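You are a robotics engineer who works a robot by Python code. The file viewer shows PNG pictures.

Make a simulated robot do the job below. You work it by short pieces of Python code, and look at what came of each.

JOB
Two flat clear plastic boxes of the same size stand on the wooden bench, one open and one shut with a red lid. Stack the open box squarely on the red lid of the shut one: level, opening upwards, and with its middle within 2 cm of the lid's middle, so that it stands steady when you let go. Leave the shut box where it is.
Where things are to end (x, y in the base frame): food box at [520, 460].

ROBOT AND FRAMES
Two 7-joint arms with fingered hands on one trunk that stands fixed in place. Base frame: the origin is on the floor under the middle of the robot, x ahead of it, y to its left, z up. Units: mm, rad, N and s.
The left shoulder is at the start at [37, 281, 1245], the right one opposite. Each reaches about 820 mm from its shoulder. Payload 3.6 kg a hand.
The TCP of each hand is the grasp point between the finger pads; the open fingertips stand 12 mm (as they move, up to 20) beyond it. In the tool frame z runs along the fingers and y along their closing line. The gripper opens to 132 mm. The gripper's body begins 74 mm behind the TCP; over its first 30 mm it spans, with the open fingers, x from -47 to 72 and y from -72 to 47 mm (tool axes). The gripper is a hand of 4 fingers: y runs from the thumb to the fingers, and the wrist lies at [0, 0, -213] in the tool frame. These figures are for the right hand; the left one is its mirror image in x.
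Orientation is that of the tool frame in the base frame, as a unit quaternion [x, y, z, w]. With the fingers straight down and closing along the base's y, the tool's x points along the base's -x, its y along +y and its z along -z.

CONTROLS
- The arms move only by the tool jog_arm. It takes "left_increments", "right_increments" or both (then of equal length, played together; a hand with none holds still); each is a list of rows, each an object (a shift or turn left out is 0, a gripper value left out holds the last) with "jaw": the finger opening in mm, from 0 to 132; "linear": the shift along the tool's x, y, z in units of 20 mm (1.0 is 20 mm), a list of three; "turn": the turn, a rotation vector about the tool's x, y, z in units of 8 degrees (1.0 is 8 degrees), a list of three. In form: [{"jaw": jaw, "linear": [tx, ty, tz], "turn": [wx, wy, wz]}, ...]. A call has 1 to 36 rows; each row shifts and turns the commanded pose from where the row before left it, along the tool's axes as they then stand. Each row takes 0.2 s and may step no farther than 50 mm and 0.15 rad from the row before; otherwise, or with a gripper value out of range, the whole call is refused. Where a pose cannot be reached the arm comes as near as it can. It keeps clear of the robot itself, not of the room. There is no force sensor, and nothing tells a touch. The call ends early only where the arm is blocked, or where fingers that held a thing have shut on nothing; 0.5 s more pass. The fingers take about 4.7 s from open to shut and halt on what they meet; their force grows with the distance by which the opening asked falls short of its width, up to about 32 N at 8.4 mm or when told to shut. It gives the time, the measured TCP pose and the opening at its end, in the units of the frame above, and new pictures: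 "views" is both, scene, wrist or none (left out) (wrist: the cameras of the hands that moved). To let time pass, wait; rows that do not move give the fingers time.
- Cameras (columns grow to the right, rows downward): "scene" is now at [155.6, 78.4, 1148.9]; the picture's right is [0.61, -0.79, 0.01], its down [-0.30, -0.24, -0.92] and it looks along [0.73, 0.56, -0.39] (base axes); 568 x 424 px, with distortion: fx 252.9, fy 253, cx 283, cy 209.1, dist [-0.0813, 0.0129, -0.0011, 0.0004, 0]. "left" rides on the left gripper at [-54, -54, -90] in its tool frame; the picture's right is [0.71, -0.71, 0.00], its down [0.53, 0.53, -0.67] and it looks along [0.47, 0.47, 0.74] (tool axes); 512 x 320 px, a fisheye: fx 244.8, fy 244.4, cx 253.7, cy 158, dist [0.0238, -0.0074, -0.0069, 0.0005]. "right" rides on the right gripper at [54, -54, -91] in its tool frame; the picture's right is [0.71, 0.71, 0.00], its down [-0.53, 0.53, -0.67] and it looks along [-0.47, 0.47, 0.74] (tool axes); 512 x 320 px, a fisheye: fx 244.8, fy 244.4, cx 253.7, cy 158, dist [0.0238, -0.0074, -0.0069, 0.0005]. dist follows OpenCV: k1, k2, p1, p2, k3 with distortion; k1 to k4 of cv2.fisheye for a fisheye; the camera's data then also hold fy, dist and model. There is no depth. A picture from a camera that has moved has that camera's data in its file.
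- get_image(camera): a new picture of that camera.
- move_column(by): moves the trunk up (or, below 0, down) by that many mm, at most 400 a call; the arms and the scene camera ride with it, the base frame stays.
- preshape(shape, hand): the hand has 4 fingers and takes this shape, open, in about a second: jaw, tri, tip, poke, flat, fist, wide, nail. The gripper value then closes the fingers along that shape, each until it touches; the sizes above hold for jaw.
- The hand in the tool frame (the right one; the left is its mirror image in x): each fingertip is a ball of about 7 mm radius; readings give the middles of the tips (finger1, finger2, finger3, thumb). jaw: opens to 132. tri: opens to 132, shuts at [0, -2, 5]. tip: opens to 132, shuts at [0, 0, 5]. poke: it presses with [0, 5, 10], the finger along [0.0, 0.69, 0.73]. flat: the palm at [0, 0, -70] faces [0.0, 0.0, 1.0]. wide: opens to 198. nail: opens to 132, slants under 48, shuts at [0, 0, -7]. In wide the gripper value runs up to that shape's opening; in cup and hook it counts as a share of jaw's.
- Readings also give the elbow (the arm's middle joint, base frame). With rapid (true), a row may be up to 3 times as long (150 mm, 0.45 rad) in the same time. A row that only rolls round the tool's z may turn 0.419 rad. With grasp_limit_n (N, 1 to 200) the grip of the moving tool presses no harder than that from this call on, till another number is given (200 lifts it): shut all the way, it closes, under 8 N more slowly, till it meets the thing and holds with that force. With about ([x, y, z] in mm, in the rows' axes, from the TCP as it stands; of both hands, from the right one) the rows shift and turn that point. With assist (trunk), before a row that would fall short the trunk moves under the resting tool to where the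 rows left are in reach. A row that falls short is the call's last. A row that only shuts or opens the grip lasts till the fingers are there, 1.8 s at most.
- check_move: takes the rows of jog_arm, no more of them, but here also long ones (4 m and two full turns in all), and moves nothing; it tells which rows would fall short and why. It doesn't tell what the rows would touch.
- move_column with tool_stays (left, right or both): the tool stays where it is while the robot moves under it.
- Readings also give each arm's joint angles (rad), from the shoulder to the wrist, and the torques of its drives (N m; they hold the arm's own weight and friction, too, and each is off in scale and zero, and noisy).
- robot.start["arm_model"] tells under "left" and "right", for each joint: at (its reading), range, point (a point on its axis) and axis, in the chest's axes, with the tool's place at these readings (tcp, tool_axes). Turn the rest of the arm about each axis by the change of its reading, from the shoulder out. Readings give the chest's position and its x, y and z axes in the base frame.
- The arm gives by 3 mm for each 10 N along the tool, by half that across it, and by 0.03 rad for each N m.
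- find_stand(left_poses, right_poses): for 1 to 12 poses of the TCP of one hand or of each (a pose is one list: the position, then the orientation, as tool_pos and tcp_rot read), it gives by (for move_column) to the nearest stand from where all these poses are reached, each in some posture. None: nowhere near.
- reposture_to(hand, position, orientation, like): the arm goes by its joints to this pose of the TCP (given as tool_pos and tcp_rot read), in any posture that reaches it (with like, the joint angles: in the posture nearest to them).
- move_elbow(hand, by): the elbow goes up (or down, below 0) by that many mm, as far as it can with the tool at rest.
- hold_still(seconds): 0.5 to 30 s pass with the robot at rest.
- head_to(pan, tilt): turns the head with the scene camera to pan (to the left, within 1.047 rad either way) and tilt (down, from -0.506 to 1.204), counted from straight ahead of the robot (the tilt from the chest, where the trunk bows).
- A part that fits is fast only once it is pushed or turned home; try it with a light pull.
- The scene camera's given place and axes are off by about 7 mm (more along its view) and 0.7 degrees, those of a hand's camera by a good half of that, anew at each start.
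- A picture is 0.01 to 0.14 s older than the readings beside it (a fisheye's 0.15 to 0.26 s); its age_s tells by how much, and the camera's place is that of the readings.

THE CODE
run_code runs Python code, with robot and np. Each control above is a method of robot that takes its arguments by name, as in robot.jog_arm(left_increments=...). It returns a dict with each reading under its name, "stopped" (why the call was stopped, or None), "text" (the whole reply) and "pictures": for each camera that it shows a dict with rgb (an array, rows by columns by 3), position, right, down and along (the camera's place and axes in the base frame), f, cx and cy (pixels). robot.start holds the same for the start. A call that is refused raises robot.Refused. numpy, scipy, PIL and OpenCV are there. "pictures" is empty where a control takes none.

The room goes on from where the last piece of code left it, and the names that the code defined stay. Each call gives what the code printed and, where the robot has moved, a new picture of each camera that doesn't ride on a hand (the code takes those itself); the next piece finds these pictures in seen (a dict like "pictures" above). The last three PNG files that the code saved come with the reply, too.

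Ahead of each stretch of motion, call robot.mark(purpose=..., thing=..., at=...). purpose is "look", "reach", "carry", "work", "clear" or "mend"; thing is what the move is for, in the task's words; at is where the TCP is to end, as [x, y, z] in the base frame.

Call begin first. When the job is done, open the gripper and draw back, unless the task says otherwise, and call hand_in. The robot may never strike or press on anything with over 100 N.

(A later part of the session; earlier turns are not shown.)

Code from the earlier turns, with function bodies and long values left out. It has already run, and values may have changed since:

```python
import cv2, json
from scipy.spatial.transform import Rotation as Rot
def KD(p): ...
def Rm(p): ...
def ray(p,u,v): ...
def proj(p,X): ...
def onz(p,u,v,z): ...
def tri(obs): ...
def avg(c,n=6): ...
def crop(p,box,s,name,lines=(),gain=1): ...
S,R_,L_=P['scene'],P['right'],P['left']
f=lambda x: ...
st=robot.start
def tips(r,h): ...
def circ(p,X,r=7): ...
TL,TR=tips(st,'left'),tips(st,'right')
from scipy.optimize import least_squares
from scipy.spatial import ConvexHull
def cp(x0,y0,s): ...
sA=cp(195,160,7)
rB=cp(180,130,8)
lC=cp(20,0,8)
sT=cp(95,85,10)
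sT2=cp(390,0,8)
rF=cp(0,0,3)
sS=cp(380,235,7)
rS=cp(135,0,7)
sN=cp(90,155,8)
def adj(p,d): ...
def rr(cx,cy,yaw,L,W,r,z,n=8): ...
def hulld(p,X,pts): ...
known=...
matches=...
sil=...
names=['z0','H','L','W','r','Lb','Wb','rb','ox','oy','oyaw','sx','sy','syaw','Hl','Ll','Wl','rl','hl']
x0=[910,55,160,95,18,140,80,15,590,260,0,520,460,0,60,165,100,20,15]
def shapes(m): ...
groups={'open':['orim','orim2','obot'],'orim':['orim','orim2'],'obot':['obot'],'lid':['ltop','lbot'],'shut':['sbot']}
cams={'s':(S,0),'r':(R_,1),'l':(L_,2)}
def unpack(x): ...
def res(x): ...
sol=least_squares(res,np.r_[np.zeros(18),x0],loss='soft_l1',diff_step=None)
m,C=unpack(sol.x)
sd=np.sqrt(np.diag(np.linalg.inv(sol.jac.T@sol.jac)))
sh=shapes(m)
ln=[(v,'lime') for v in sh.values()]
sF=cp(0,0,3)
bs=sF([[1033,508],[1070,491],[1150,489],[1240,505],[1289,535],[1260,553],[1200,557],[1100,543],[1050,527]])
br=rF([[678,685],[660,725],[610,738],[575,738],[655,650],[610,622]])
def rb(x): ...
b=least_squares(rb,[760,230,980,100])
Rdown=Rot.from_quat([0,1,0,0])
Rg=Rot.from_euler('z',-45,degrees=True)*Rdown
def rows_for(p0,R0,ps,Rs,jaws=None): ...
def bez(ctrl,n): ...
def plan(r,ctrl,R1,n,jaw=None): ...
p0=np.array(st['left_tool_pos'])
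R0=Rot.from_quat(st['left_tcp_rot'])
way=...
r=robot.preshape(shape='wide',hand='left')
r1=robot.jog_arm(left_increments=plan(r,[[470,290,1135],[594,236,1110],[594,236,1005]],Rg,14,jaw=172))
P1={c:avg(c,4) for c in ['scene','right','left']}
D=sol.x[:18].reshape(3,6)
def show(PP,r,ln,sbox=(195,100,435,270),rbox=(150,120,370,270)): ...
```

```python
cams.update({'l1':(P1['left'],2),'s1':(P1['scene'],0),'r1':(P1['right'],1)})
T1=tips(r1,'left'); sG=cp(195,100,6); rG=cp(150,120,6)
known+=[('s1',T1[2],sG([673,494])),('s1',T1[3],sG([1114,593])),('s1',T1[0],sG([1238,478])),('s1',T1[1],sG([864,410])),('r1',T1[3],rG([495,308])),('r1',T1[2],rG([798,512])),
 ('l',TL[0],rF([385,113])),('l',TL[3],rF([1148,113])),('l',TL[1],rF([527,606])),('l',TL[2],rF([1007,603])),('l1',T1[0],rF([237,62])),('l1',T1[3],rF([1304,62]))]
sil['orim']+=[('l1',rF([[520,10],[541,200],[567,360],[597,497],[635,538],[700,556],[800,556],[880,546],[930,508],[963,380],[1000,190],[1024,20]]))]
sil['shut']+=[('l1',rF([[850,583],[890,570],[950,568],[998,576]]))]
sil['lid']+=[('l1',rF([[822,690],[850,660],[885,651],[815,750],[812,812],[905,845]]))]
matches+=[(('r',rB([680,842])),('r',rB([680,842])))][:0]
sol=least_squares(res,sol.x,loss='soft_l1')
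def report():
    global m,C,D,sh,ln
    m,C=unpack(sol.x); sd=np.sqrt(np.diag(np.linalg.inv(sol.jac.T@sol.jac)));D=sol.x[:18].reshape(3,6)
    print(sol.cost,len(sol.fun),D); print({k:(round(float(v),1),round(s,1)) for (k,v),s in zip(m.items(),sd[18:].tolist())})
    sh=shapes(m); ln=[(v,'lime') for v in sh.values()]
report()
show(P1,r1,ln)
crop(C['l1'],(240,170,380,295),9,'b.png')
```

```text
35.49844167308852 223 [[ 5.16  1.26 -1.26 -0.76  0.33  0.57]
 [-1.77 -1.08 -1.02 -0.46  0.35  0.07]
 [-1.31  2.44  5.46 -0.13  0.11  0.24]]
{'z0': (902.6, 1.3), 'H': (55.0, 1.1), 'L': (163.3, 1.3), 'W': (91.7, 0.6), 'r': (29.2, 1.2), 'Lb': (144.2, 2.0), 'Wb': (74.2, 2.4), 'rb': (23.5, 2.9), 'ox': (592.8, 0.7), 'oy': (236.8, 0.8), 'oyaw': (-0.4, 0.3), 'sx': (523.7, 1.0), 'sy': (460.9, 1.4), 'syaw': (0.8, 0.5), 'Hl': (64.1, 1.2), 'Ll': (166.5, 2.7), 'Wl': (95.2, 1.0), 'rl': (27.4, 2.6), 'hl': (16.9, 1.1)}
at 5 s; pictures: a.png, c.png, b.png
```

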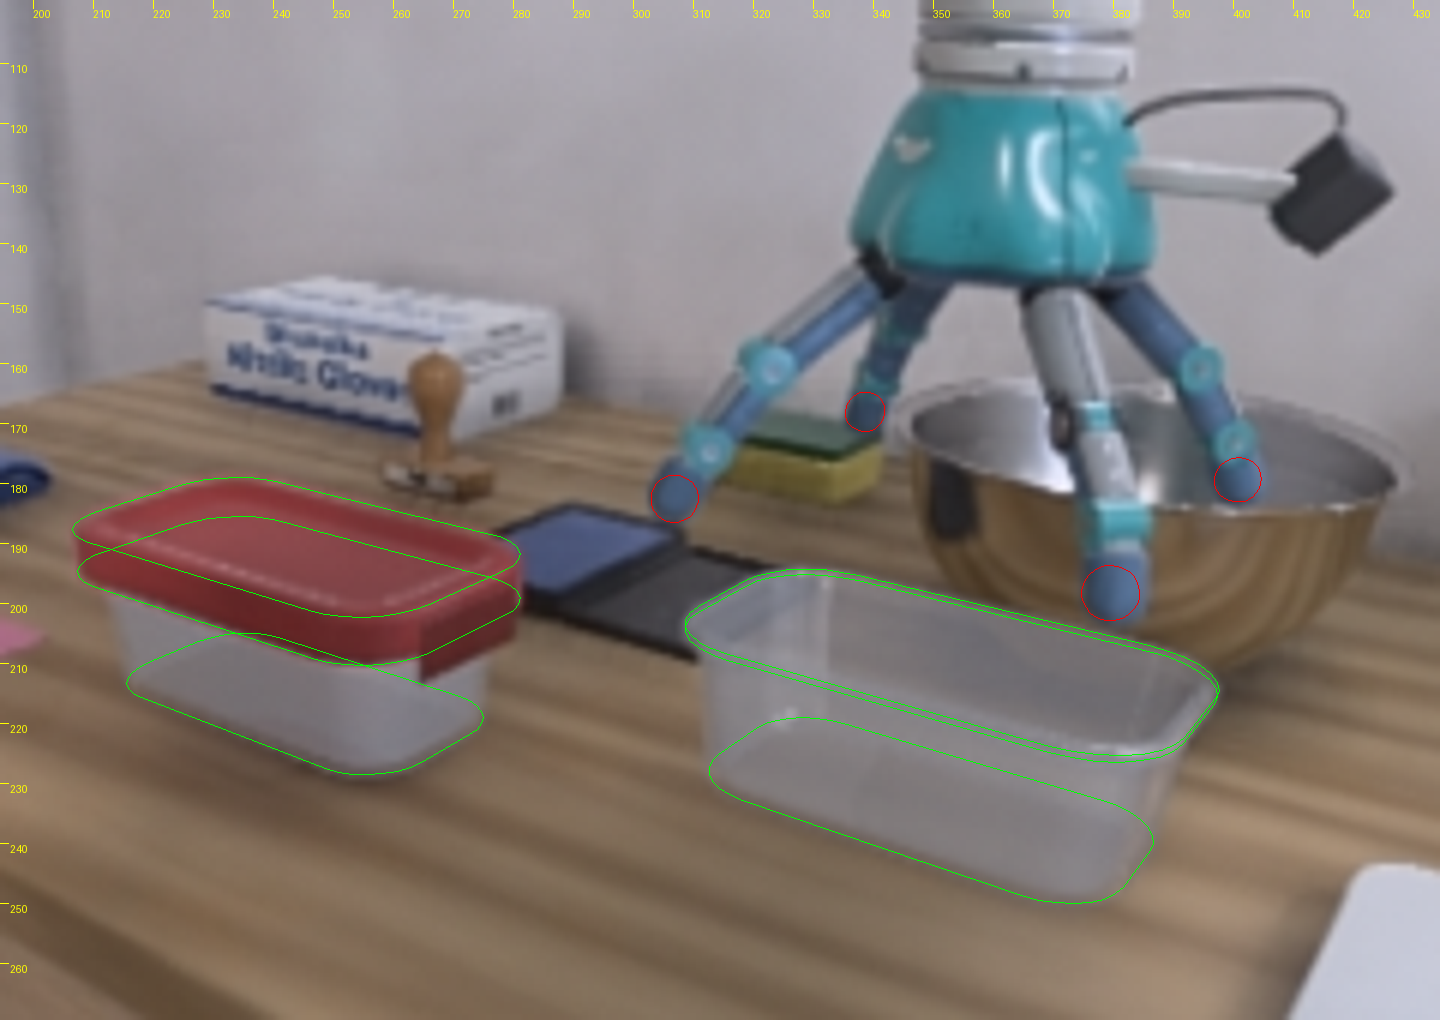

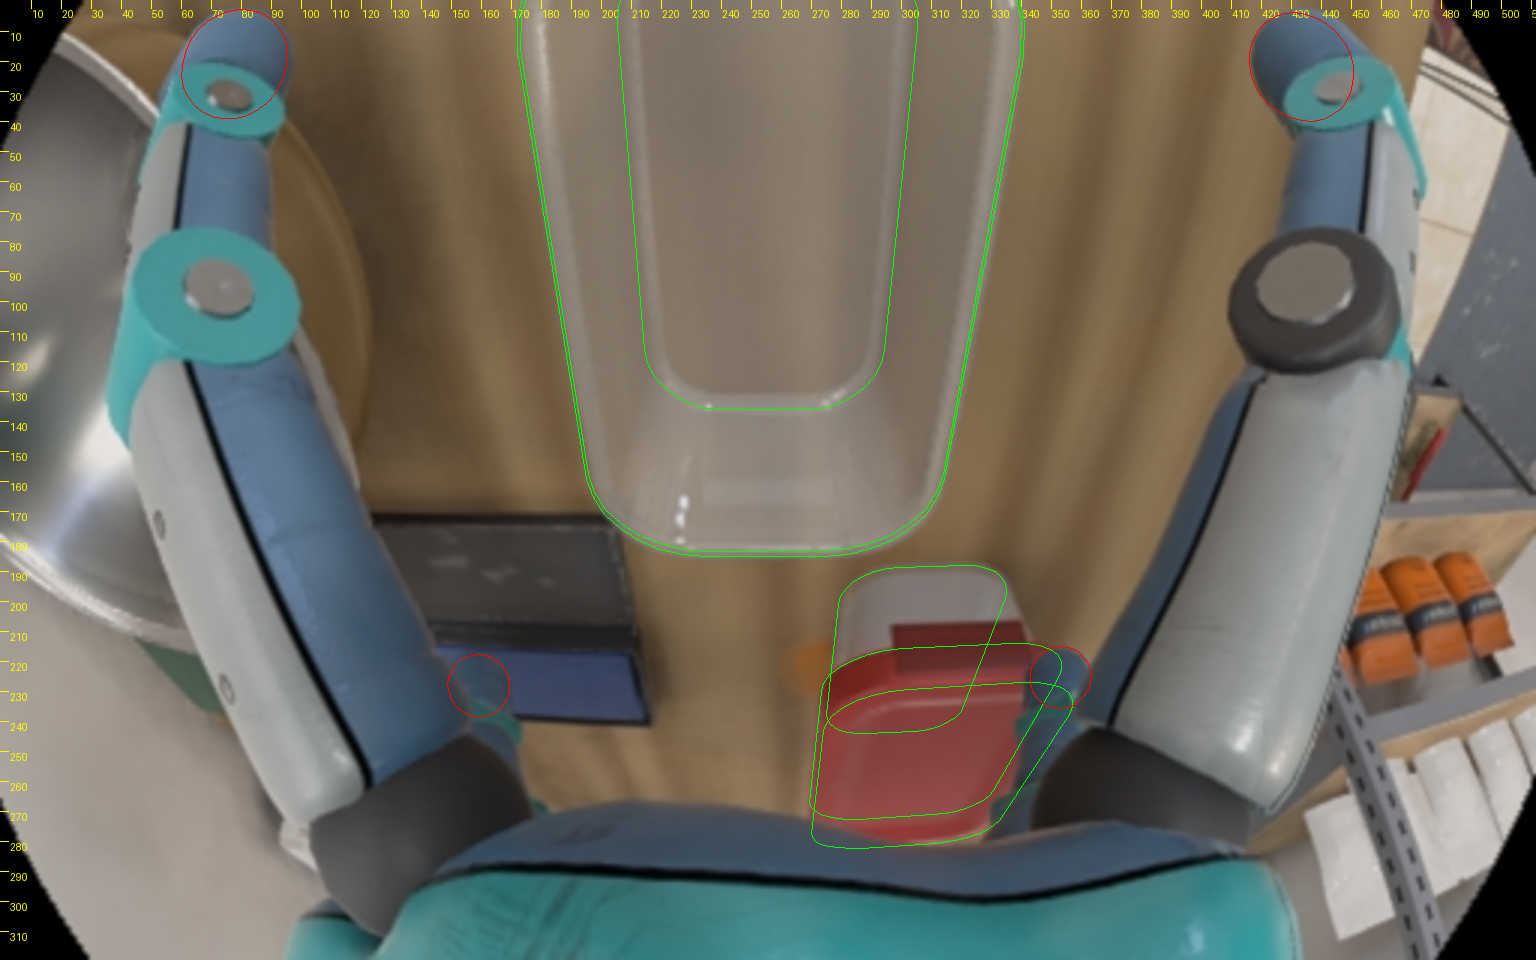

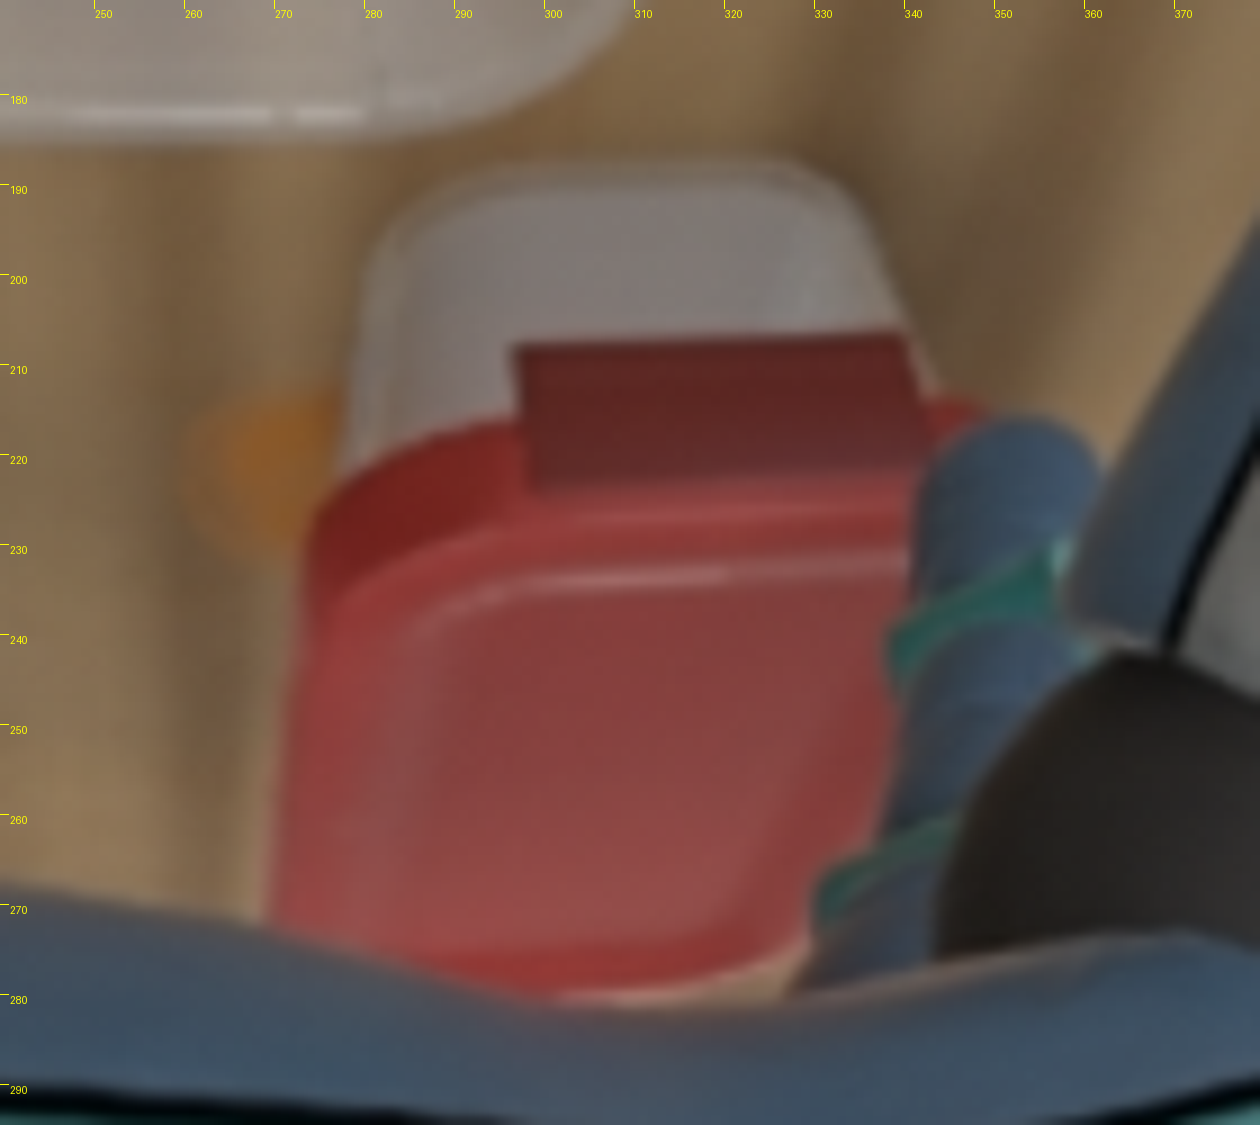

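```python
Rg=Rot.from_euler('z',-45.3,degrees=True)*Rdown
robot.mark(purpose='reach',thing='open box',at=[593,237,951])
rows=plan(r1,[[592.8,236.8,951]],Rg,5,jaw=166)
r2=robot.jog_arm(left_increments=rows)
print(r2['stopped'],r2['left_tool_pos'],r2['left_tcp_rot'],r2['left_fingertips'])
if r2['stopped'] is None and np.linalg.norm(np.array(r2['left_tool_pos'])-[592.8,236.8,951])<3:
    r3=robot.jog_arm(left_increments=[{'jaw':0}],grasp_limit_n=12)
    print(r3['text'])
    P3={c:avg(c,4) for c in ['scene','right','left']}
    show(P3,r3,ln)
```

```text
None [593.4, 234.1, 951.3] [0.386, 0.923, 0.0, 0.003] [[-89.4, 0.0, -5.1], [-0.3, 89.4, -5.1], [88.9, -0.1, -4.0], [-0.5, -89.6, -6.6]]
time_s: 7.8
left_tool_pos: [594.3, 235.4, 952.2]
left_tcp_rot: [0.386, 0.923, 0.0, 0.003]
left_width: 129.4
left_shape: wide
left_fingertips: [[-68.5, -0.1, 5.0], [-0.2, 69.6, 5.7], [71.1, 0.2, 5.2], [-0.3, -72.5, 5.0]]
left_joint angles: [1.3, 0.583, -1.194, 0.953, -1.73, 1.48, -1.756]
left_joint torques: [15.3, 3.88, 5.17, 1.67, 0.2, -0.09, 0.05]
left_elbow: [341.8, 358.0, 1201.2]
right_tool_pos: [352.5, 45.5, 1209.3]
right_tcp_rot: [0.001, 1.0, -0.002, 0.001]
right_width: 131.7
right_shape: jaw
right_fingertips: [[72.1, -0.1, 4.9], [0.5, 71.9, 5.0], [-71.5, -0.4, 5.8], [0.9, -73.1, 4.9]]
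right_joint angles: [1.71, 0.319, -0.883, 1.599, 1.719, -1.943, 0.106]
right_joint torques: [13.03, 4.16, 5.4, -0.62, 0.04, -0.06, -0.01]
right_elbow: [348.9, -239.7, 1310.7]
left joints allow a turn about the tool's z of: [1.222, -4.887]
trunk travel left (down, up): [-514.0, 161.0]
chest position: [3.0, 19.4, 1239.9]
chest axes: [[1.0, -0.0002, -0.009], [0.0001, 0.9999, -0.0147], [0.009, 0.0147, 0.9999]]
head pan, tilt: [0.66, 0.387]
at 8 s; pictures: scene, a.png, b.png, c.png
```

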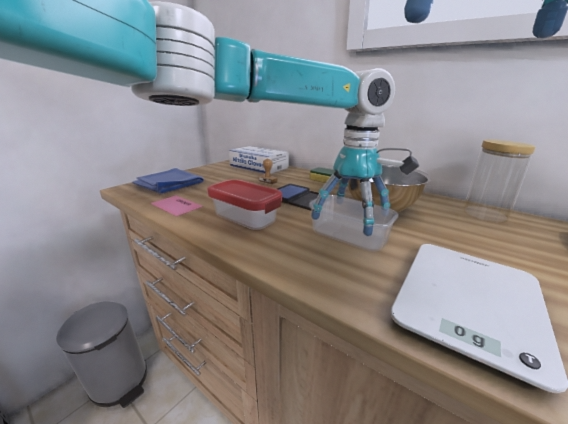

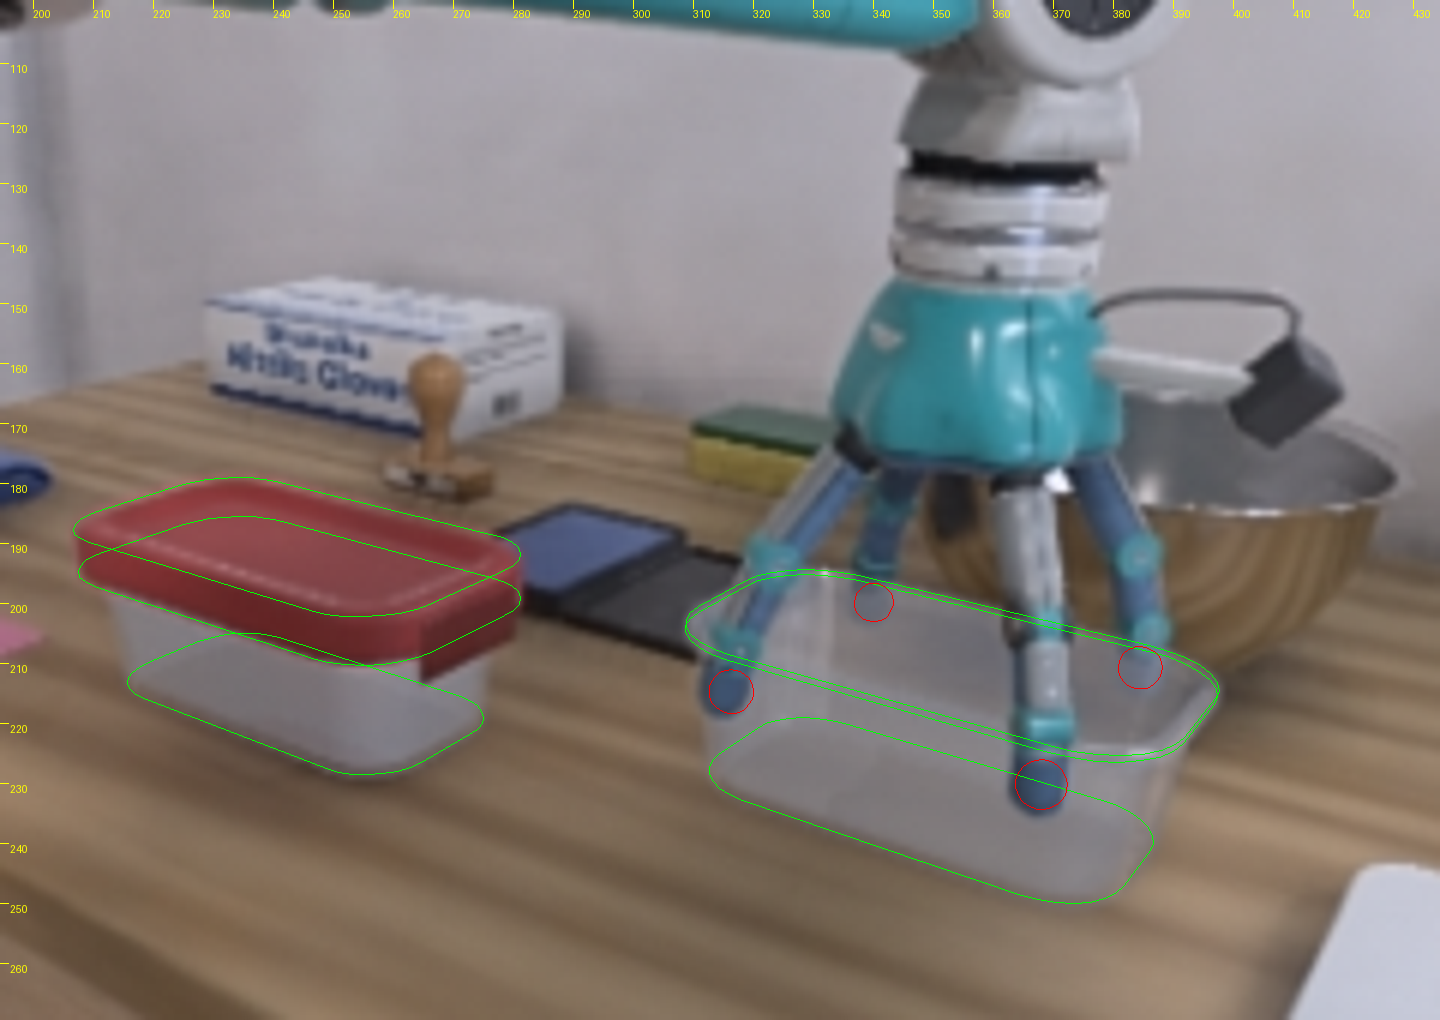

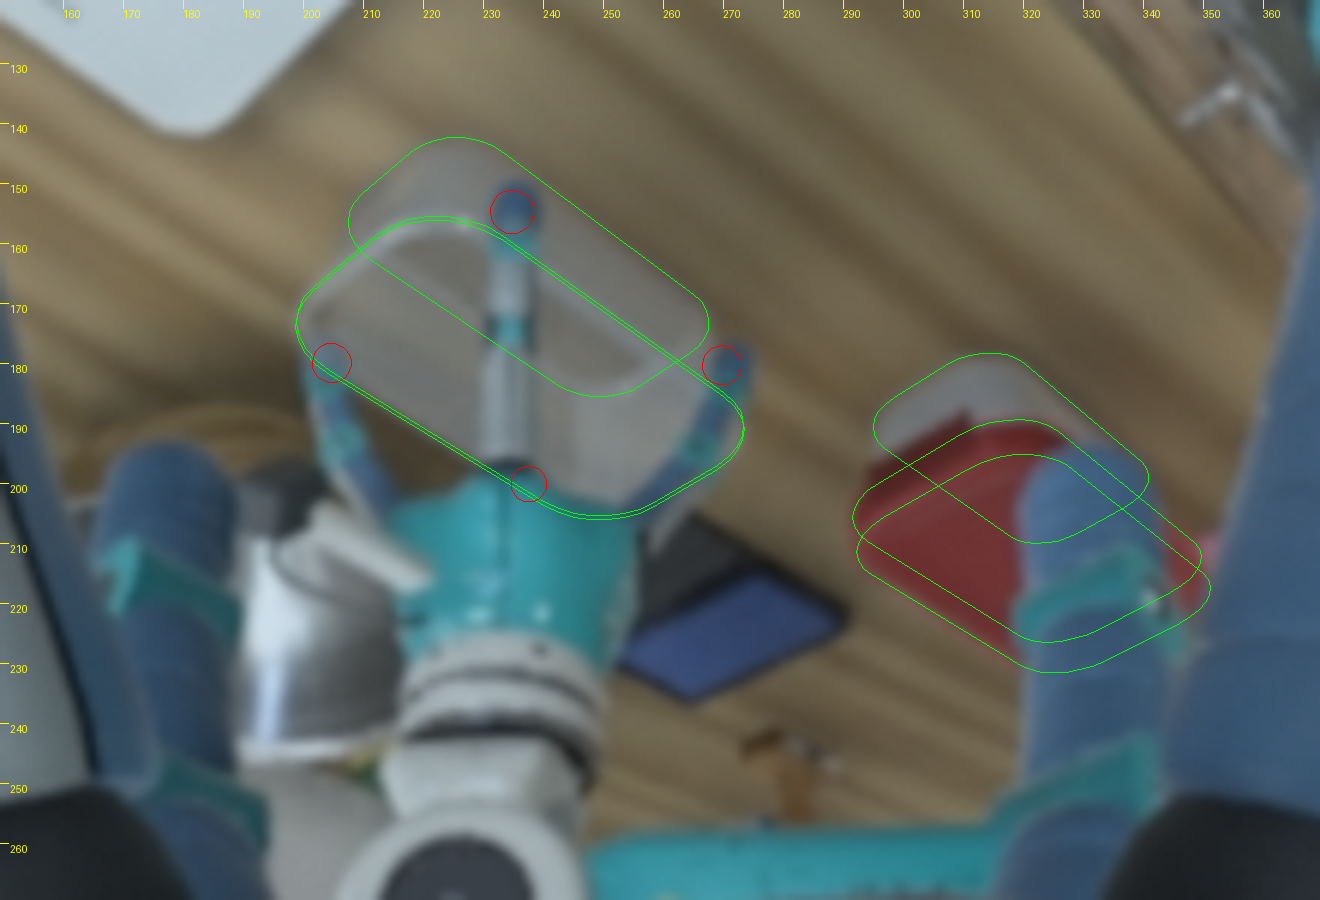

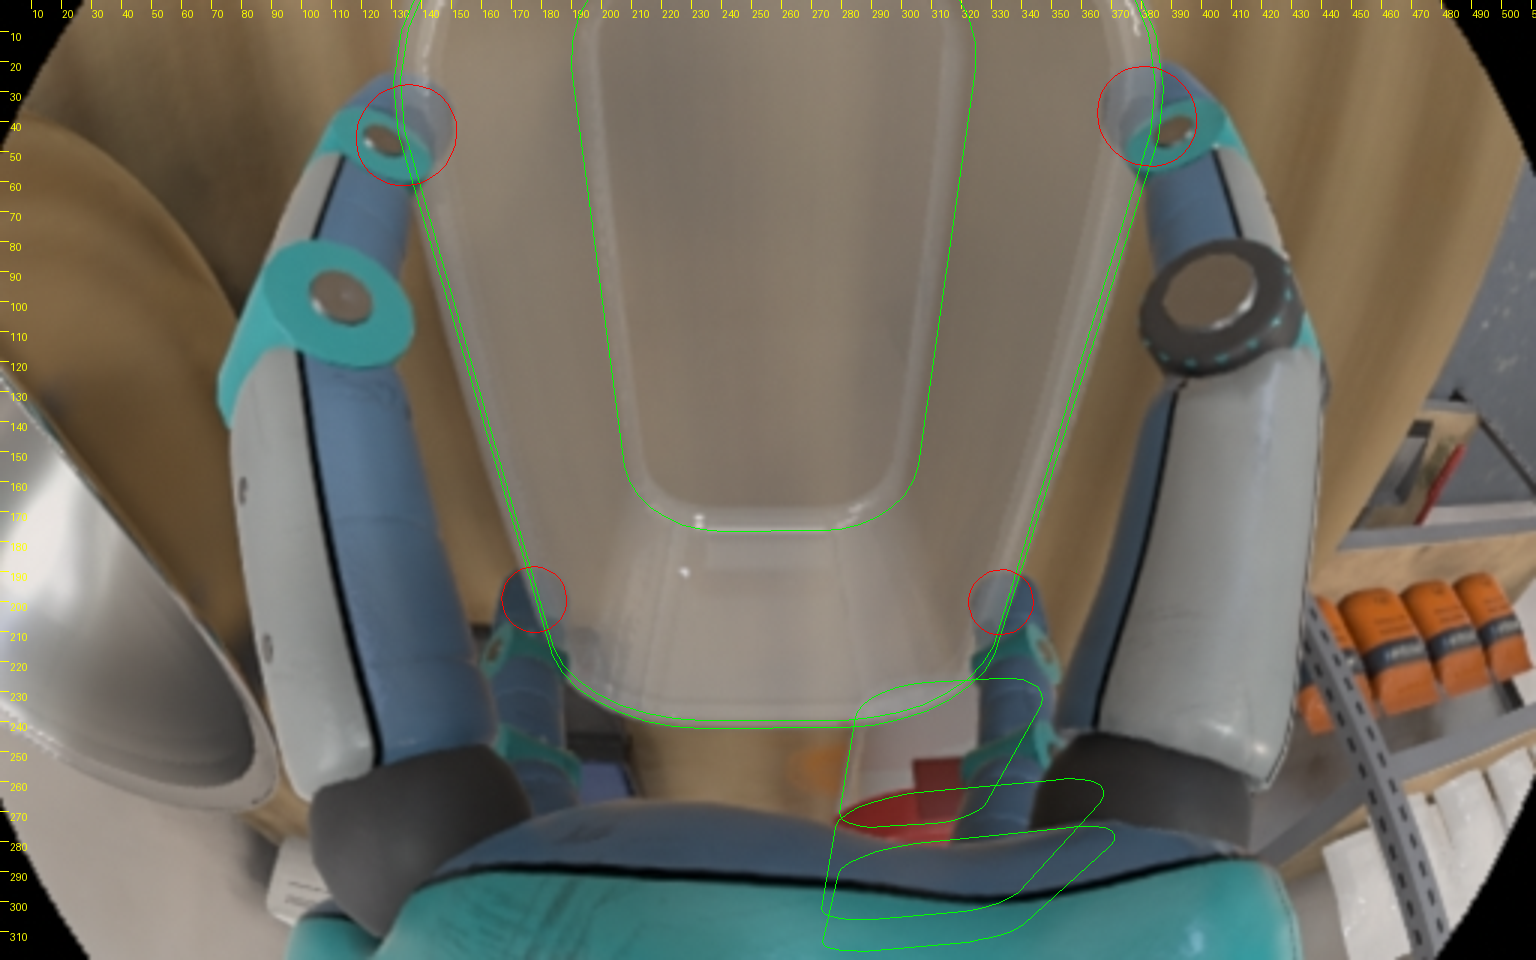

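```python
ctrl=[[594,235,1080],[592,240,1085],[524,459,1095],[524,459,1038]]
ps,e=bez([r3['left_tool_pos']]+ctrl,18); print(ps)
assert all(p[2]>1035 for p in ps if p[1]>275)
Rp=Rot.from_euler('z',-44.5,degrees=True)*Rdown
robot.mark(purpose='carry',thing='open box',at=[524,459,1012])
r4=robot.jog_arm(left_increments=plan(r3,ctrl,Rp,18))
print(r4['text'])
P4={c:avg(c,5) for c in ['scene','right','left']}
def moved(X,ra,rb_):
    Ra,Rb=Rot.from_quat(ra['left_tcp_rot']),Rot.from_quat(rb_['left_tcp_rot'])
    return (Rb*Ra.inv()).apply(X-ra['left_tool_pos'])+rb_['left_tool_pos']
ln4=[(moved(sh[k],r3,r4),'cyan') for k in ['orim','obot']]+[(sh[k],'lime') for k in ['ltop','sbot']]
show(P4,r4,ln4,sbox=(160,90,340,250),rbox=(250,150,410,290))
```

```text
[[ 594.29  235.39  955.22]
 [ 594.26  235.39  963.81]
 [ 594.17  235.52  977.27]
 [ 593.88  236.23  994.89]
 [ 593.01  238.73 1015.83]
 [ 590.61  246.04 1038.37]
 [ 585.45  262.2  1057.78]
 [ 578.08  285.57 1069.75]
 [ 569.89  311.71 1075.78]
 [ 561.54  338.41 1078.08]
 [ 553.39  364.55 1077.81]
 [ 545.69  389.27 1075.53]
 [ 538.69  411.75 1071.44]
 [ 532.67  431.12 1065.6 ]
 [ 527.96  446.26 1057.94]
 [ 525.04  455.64 1048.87]
 [ 524.07  458.76 1041.  ]
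 [ 524.    459.   1038.  ]]
time_s: 12.6
left_tool_pos: [522.1, 458.5, 1037.5]
left_tcp_rot: [0.379, 0.925, 0.001, -0.004]
left_width: 127.9
left_shape: wide
left_fingertips: [[-68.5, -0.1, 5.0], [-0.2, 69.6, 5.7], [71.1, 0.2, 5.2], [-0.3, -72.5, 5.0]]
left_joint angles: [1.194, 1.203, -1.08, 1.328, -1.58, 1.592, -1.977]
left_joint torques: [13.51, 6.24, 7.0, 0.63, 0.26, -0.04, 0.01]
left_elbow: [244.9, 516.4, 1254.3]
right_tool_pos: [352.6, 45.6, 1209.2]
right_tcp_rot: [0.001, 1.0, -0.002, 0.001]
right_width: 131.7
right_shape: jaw
right_fingertips: [[72.1, -0.1, 4.9], [0.5, 71.9, 5.0], [-71.5, -0.4, 5.8], [0.9, -73.1, 4.9]]
right_joint angles: [1.709, 0.319, -0.883, 1.599, 1.719, -1.943, 0.106]
right_joint torques: [13.07, 4.15, 5.39, -0.59, 0.04, -0.05, 0.0]
right_elbow: [348.9, -239.7, 1310.7]
left joints allow a turn about the tool's z of: [0.873, -4.887]
trunk travel left (down, up): [-514.0, 161.0]
chest position: [3.0, 19.5, 1239.8]
chest axes: [[1.0, -0.0001, -0.009], [-0.0001, 0.9999, -0.0149], [0.009, 0.0149, 0.9998]]
head pan, tilt: [0.66, 0.387]
at 13 s; pictures: scene, a.png, b.png, c.png
```

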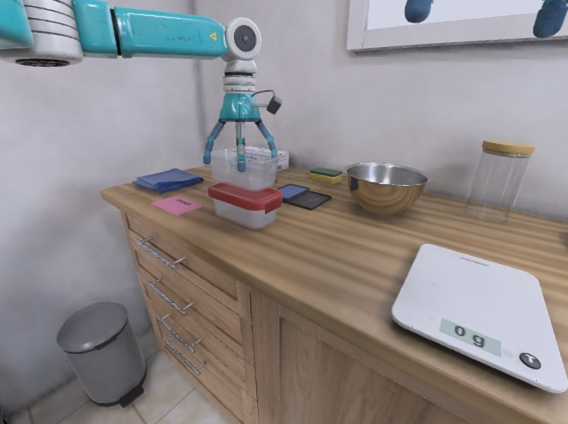

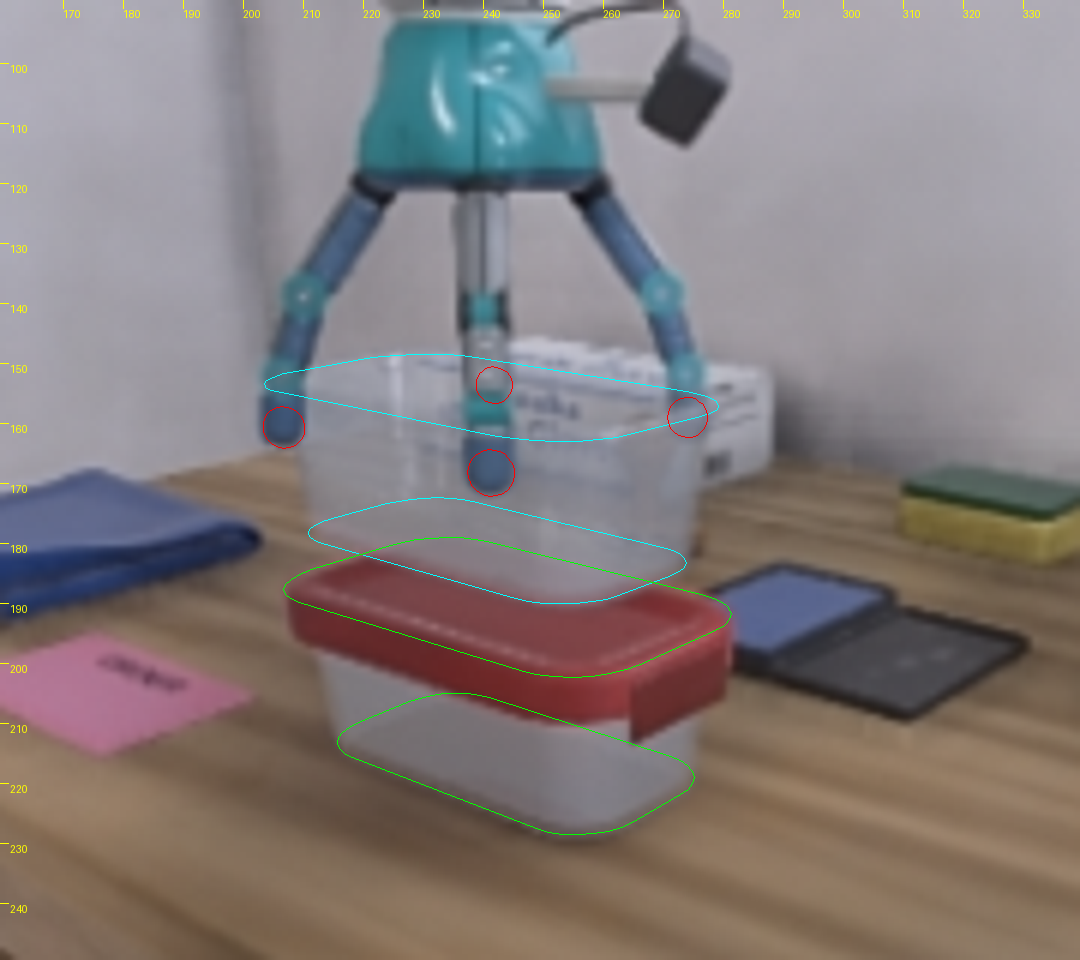

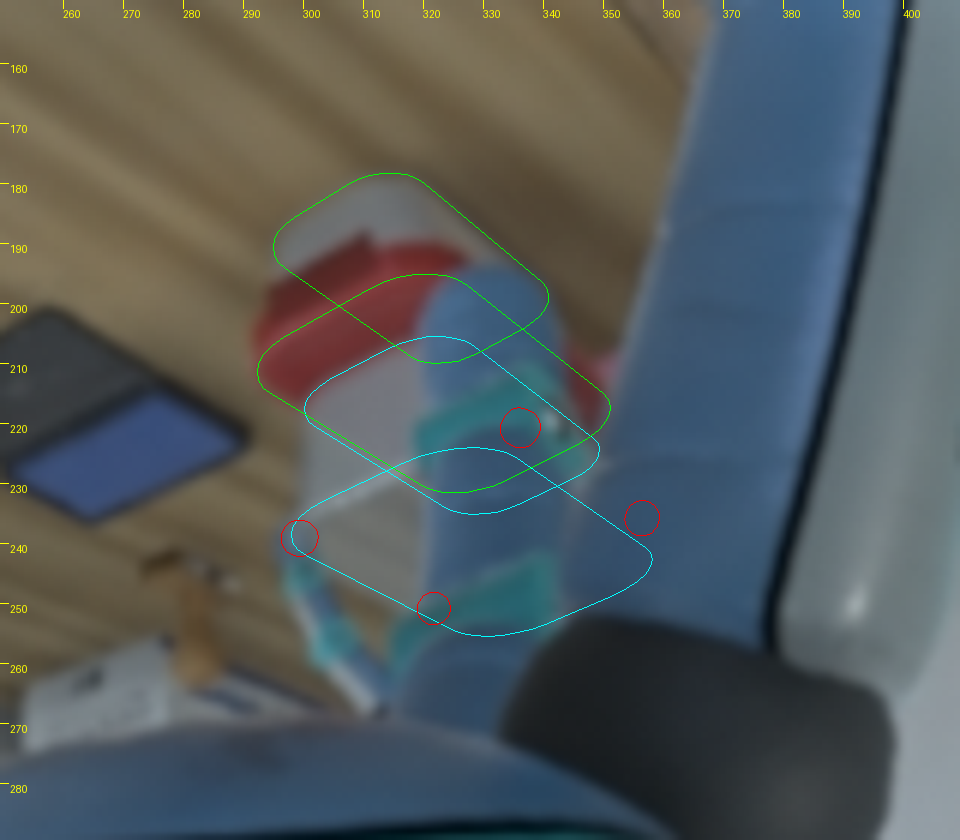

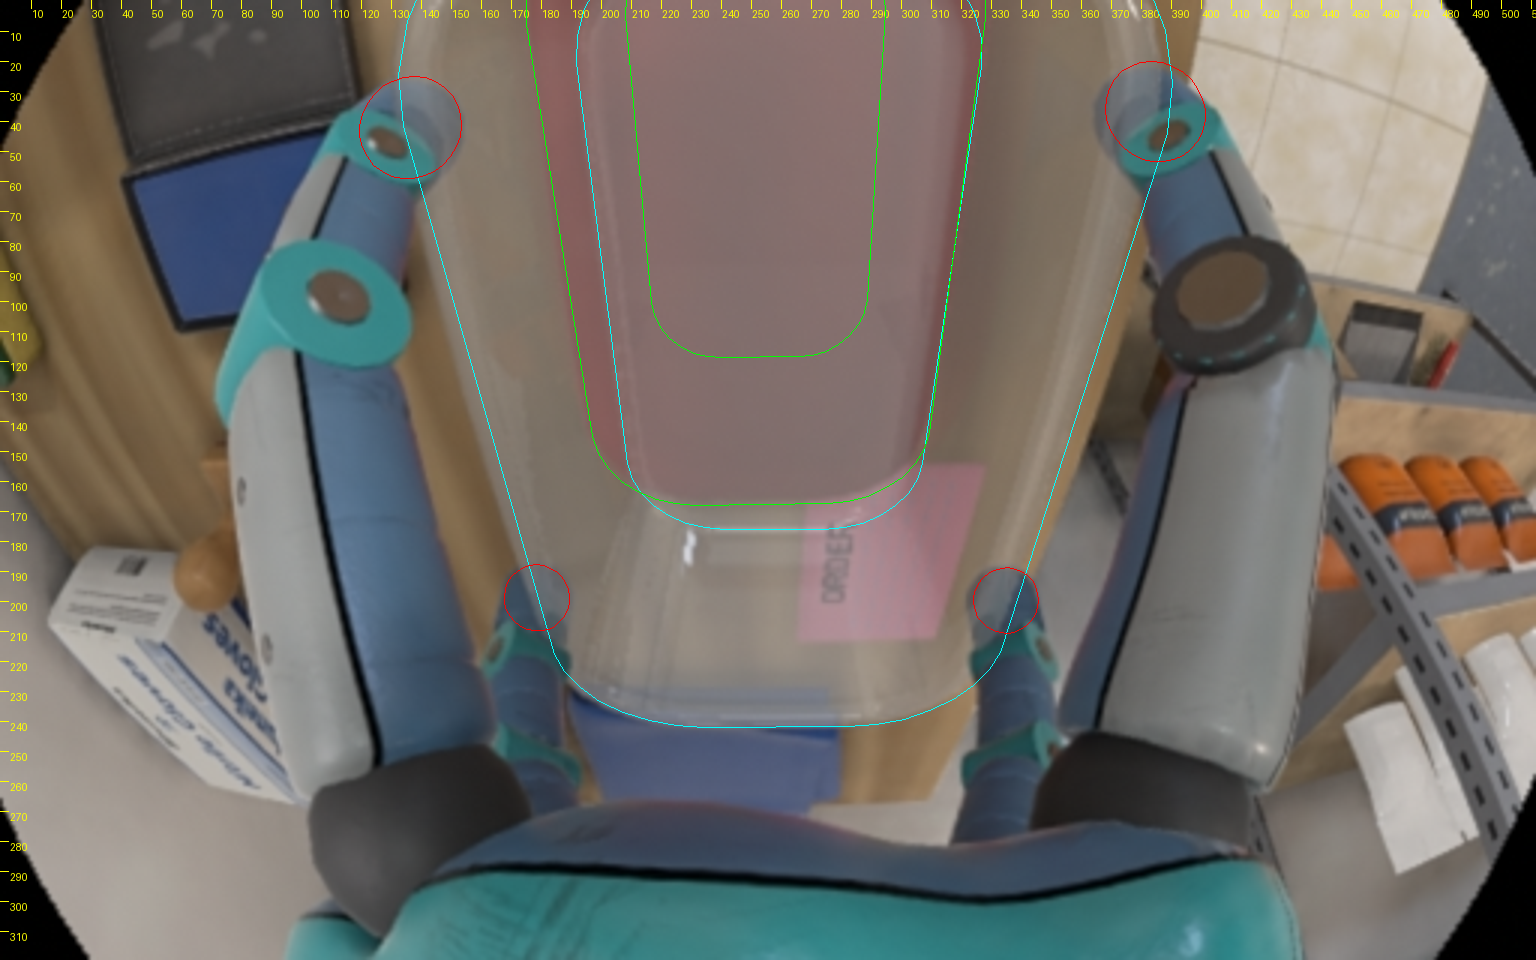

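```python
q=adj(P4['left'],D[2]); a=q['rgb'].astype(float); red=cv2.GaussianBlur((a[...,0]-a[...,1])/(a[...,0]+a[...,1]+1),(0,0),.7)
pts=[]
for v in [5,25,50,75,100,125,140]:
    g=np.gradient(red[v]); u=160+np.argmax(g[160:205]); u2=295+np.argmin(g[295:345]); pts+=[(u,v),(u2,v)]
for u in [225,240,255]:
    g=np.gradient(red[:,u]); pts.append((u,150+np.argmin(g[150:185])))
pts=np.array(pts,float);print(pts.T)
cams['l4']=(P4['left'],2); sil['lid'].append(('l4',pts))
sol=least_squares(res,sol.x,loss='soft_l1');report()
q=C['l4']; rim=rF([[394,90],[408,200],[440,310],[475,420],[515,550],[620,714],[760,728],[880,722],[1040,520],[1085,390],[1125,260]])
o=moved(np.array([[m['ox'],m['oy'],m['z0']+m['H']]]),r3,r4)[0]
fh=least_squares(lambda x:hulld(q,np.vstack([rr(x[0],x[1],x[2],m['L'],m['W'],m['r'],x[3]-dz) for dz in (0,2)]),rim),[o[0],o[1],0,o[2]]);print('held',o,fh.x,fh.fun)
lH=cp(240,170,9)
fl=[('s',sA([[300,166],[400,190],[500,216],[200,180]])),('l',lC([[320,30],[250,200],[215,330],[290,440],[460,410],[570,200],[660,40]])),('l1',lH([[500,947],[640,938],[760,850],[830,720],[430,790],[460,690]]))]
ff=least_squares(lambda x:np.concatenate([hulld(C[c],rr(m['sx'],m['sy'],m['syaw'],m['Ll']-2*x[0],m['Wl']-2*x[0],14,x[1]),p) for c,p in fl]),[13,962]);print('recess',ff.x,ff.fun)
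F=rr(m['sx'],m['sy'],m['syaw'],m['Ll']-2*ff.x[0],m['Wl']-2*ff.x[0],14,ff.x[1])
crop(C['s'],(200,170,290,235),14,'a.png',[(F,'cyan'),(sh['ltop'],'lime')],gain=2)
crop(C['l'],(20,0,150,100),9,'b.png',[(F,'cyan'),(sh['ltop'],'lime')],gain=2)
crop(q,(110,0,410,260),4,'c.png',[(sh['ltop'],'lime'),(rr(*fh.x[:3],m['L'],m['W'],m['r'],fh.x[3]),'cyan')],gain=2)
```

```text
[[176. 329. 177. 327. 181. 324. 184. 320. 188. 316. 192. 312. 195. 309.
  225. 240. 255.]
 [  5.   5.  25.  25.  50.  50.  75.  75. 100. 100. 125. 125. 140. 140.
  166. 166. 166.]]
43.48822538421826 240 [[ 4.6   1.22 -0.95 -0.77  0.43  0.52]
 [-1.7  -0.99 -0.92 -0.43  0.35  0.07]
 [-1.27  2.7   5.35 -0.06  0.16  0.42]]
{'z0': (902.8, 1.3), 'H': (55.1, 1.1), 'L': (163.2, 1.3), 'W': (91.6, 0.6), 'r': (29.2, 1.2), 'Lb': (144.3, 2.0), 'Wb': (74.3, 2.5), 'rb': (24.8, 3.0), 'ox': (592.5, 0.6), 'oy': (236.5, 0.7), 'oyaw': (-0.5, 0.3), 'sx': (523.6, 0.6), 'sy': (460.1, 1.2), 'syaw': (0.2, 0.3), 'Hl': (63.5, 1.2), 'Ll': (165.4, 2.1), 'Wl': (96.8, 0.6), 'rl': (28.8, 2.1), 'hl': (16.1, 1.1)}
held [ 520.34  459.52 1043.25] [ 521.48  459.24   -0.2  1044.45] [-2.03  1.41  1.44  0.51 -0.15 -0.8  -0.4  -0.55  0.34  0.87 -0.19]
recess [ 20.06 963.84] [ 0.17  0.55  0.65  0.23  0.9   0.55  0.03  1.73 -1.07 -0.35  0.89 -1.01
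 -0.93 -0.85 -1.35  0.16 -0.21]
at 13 s; pictures: a.png, b.png, c.png
```

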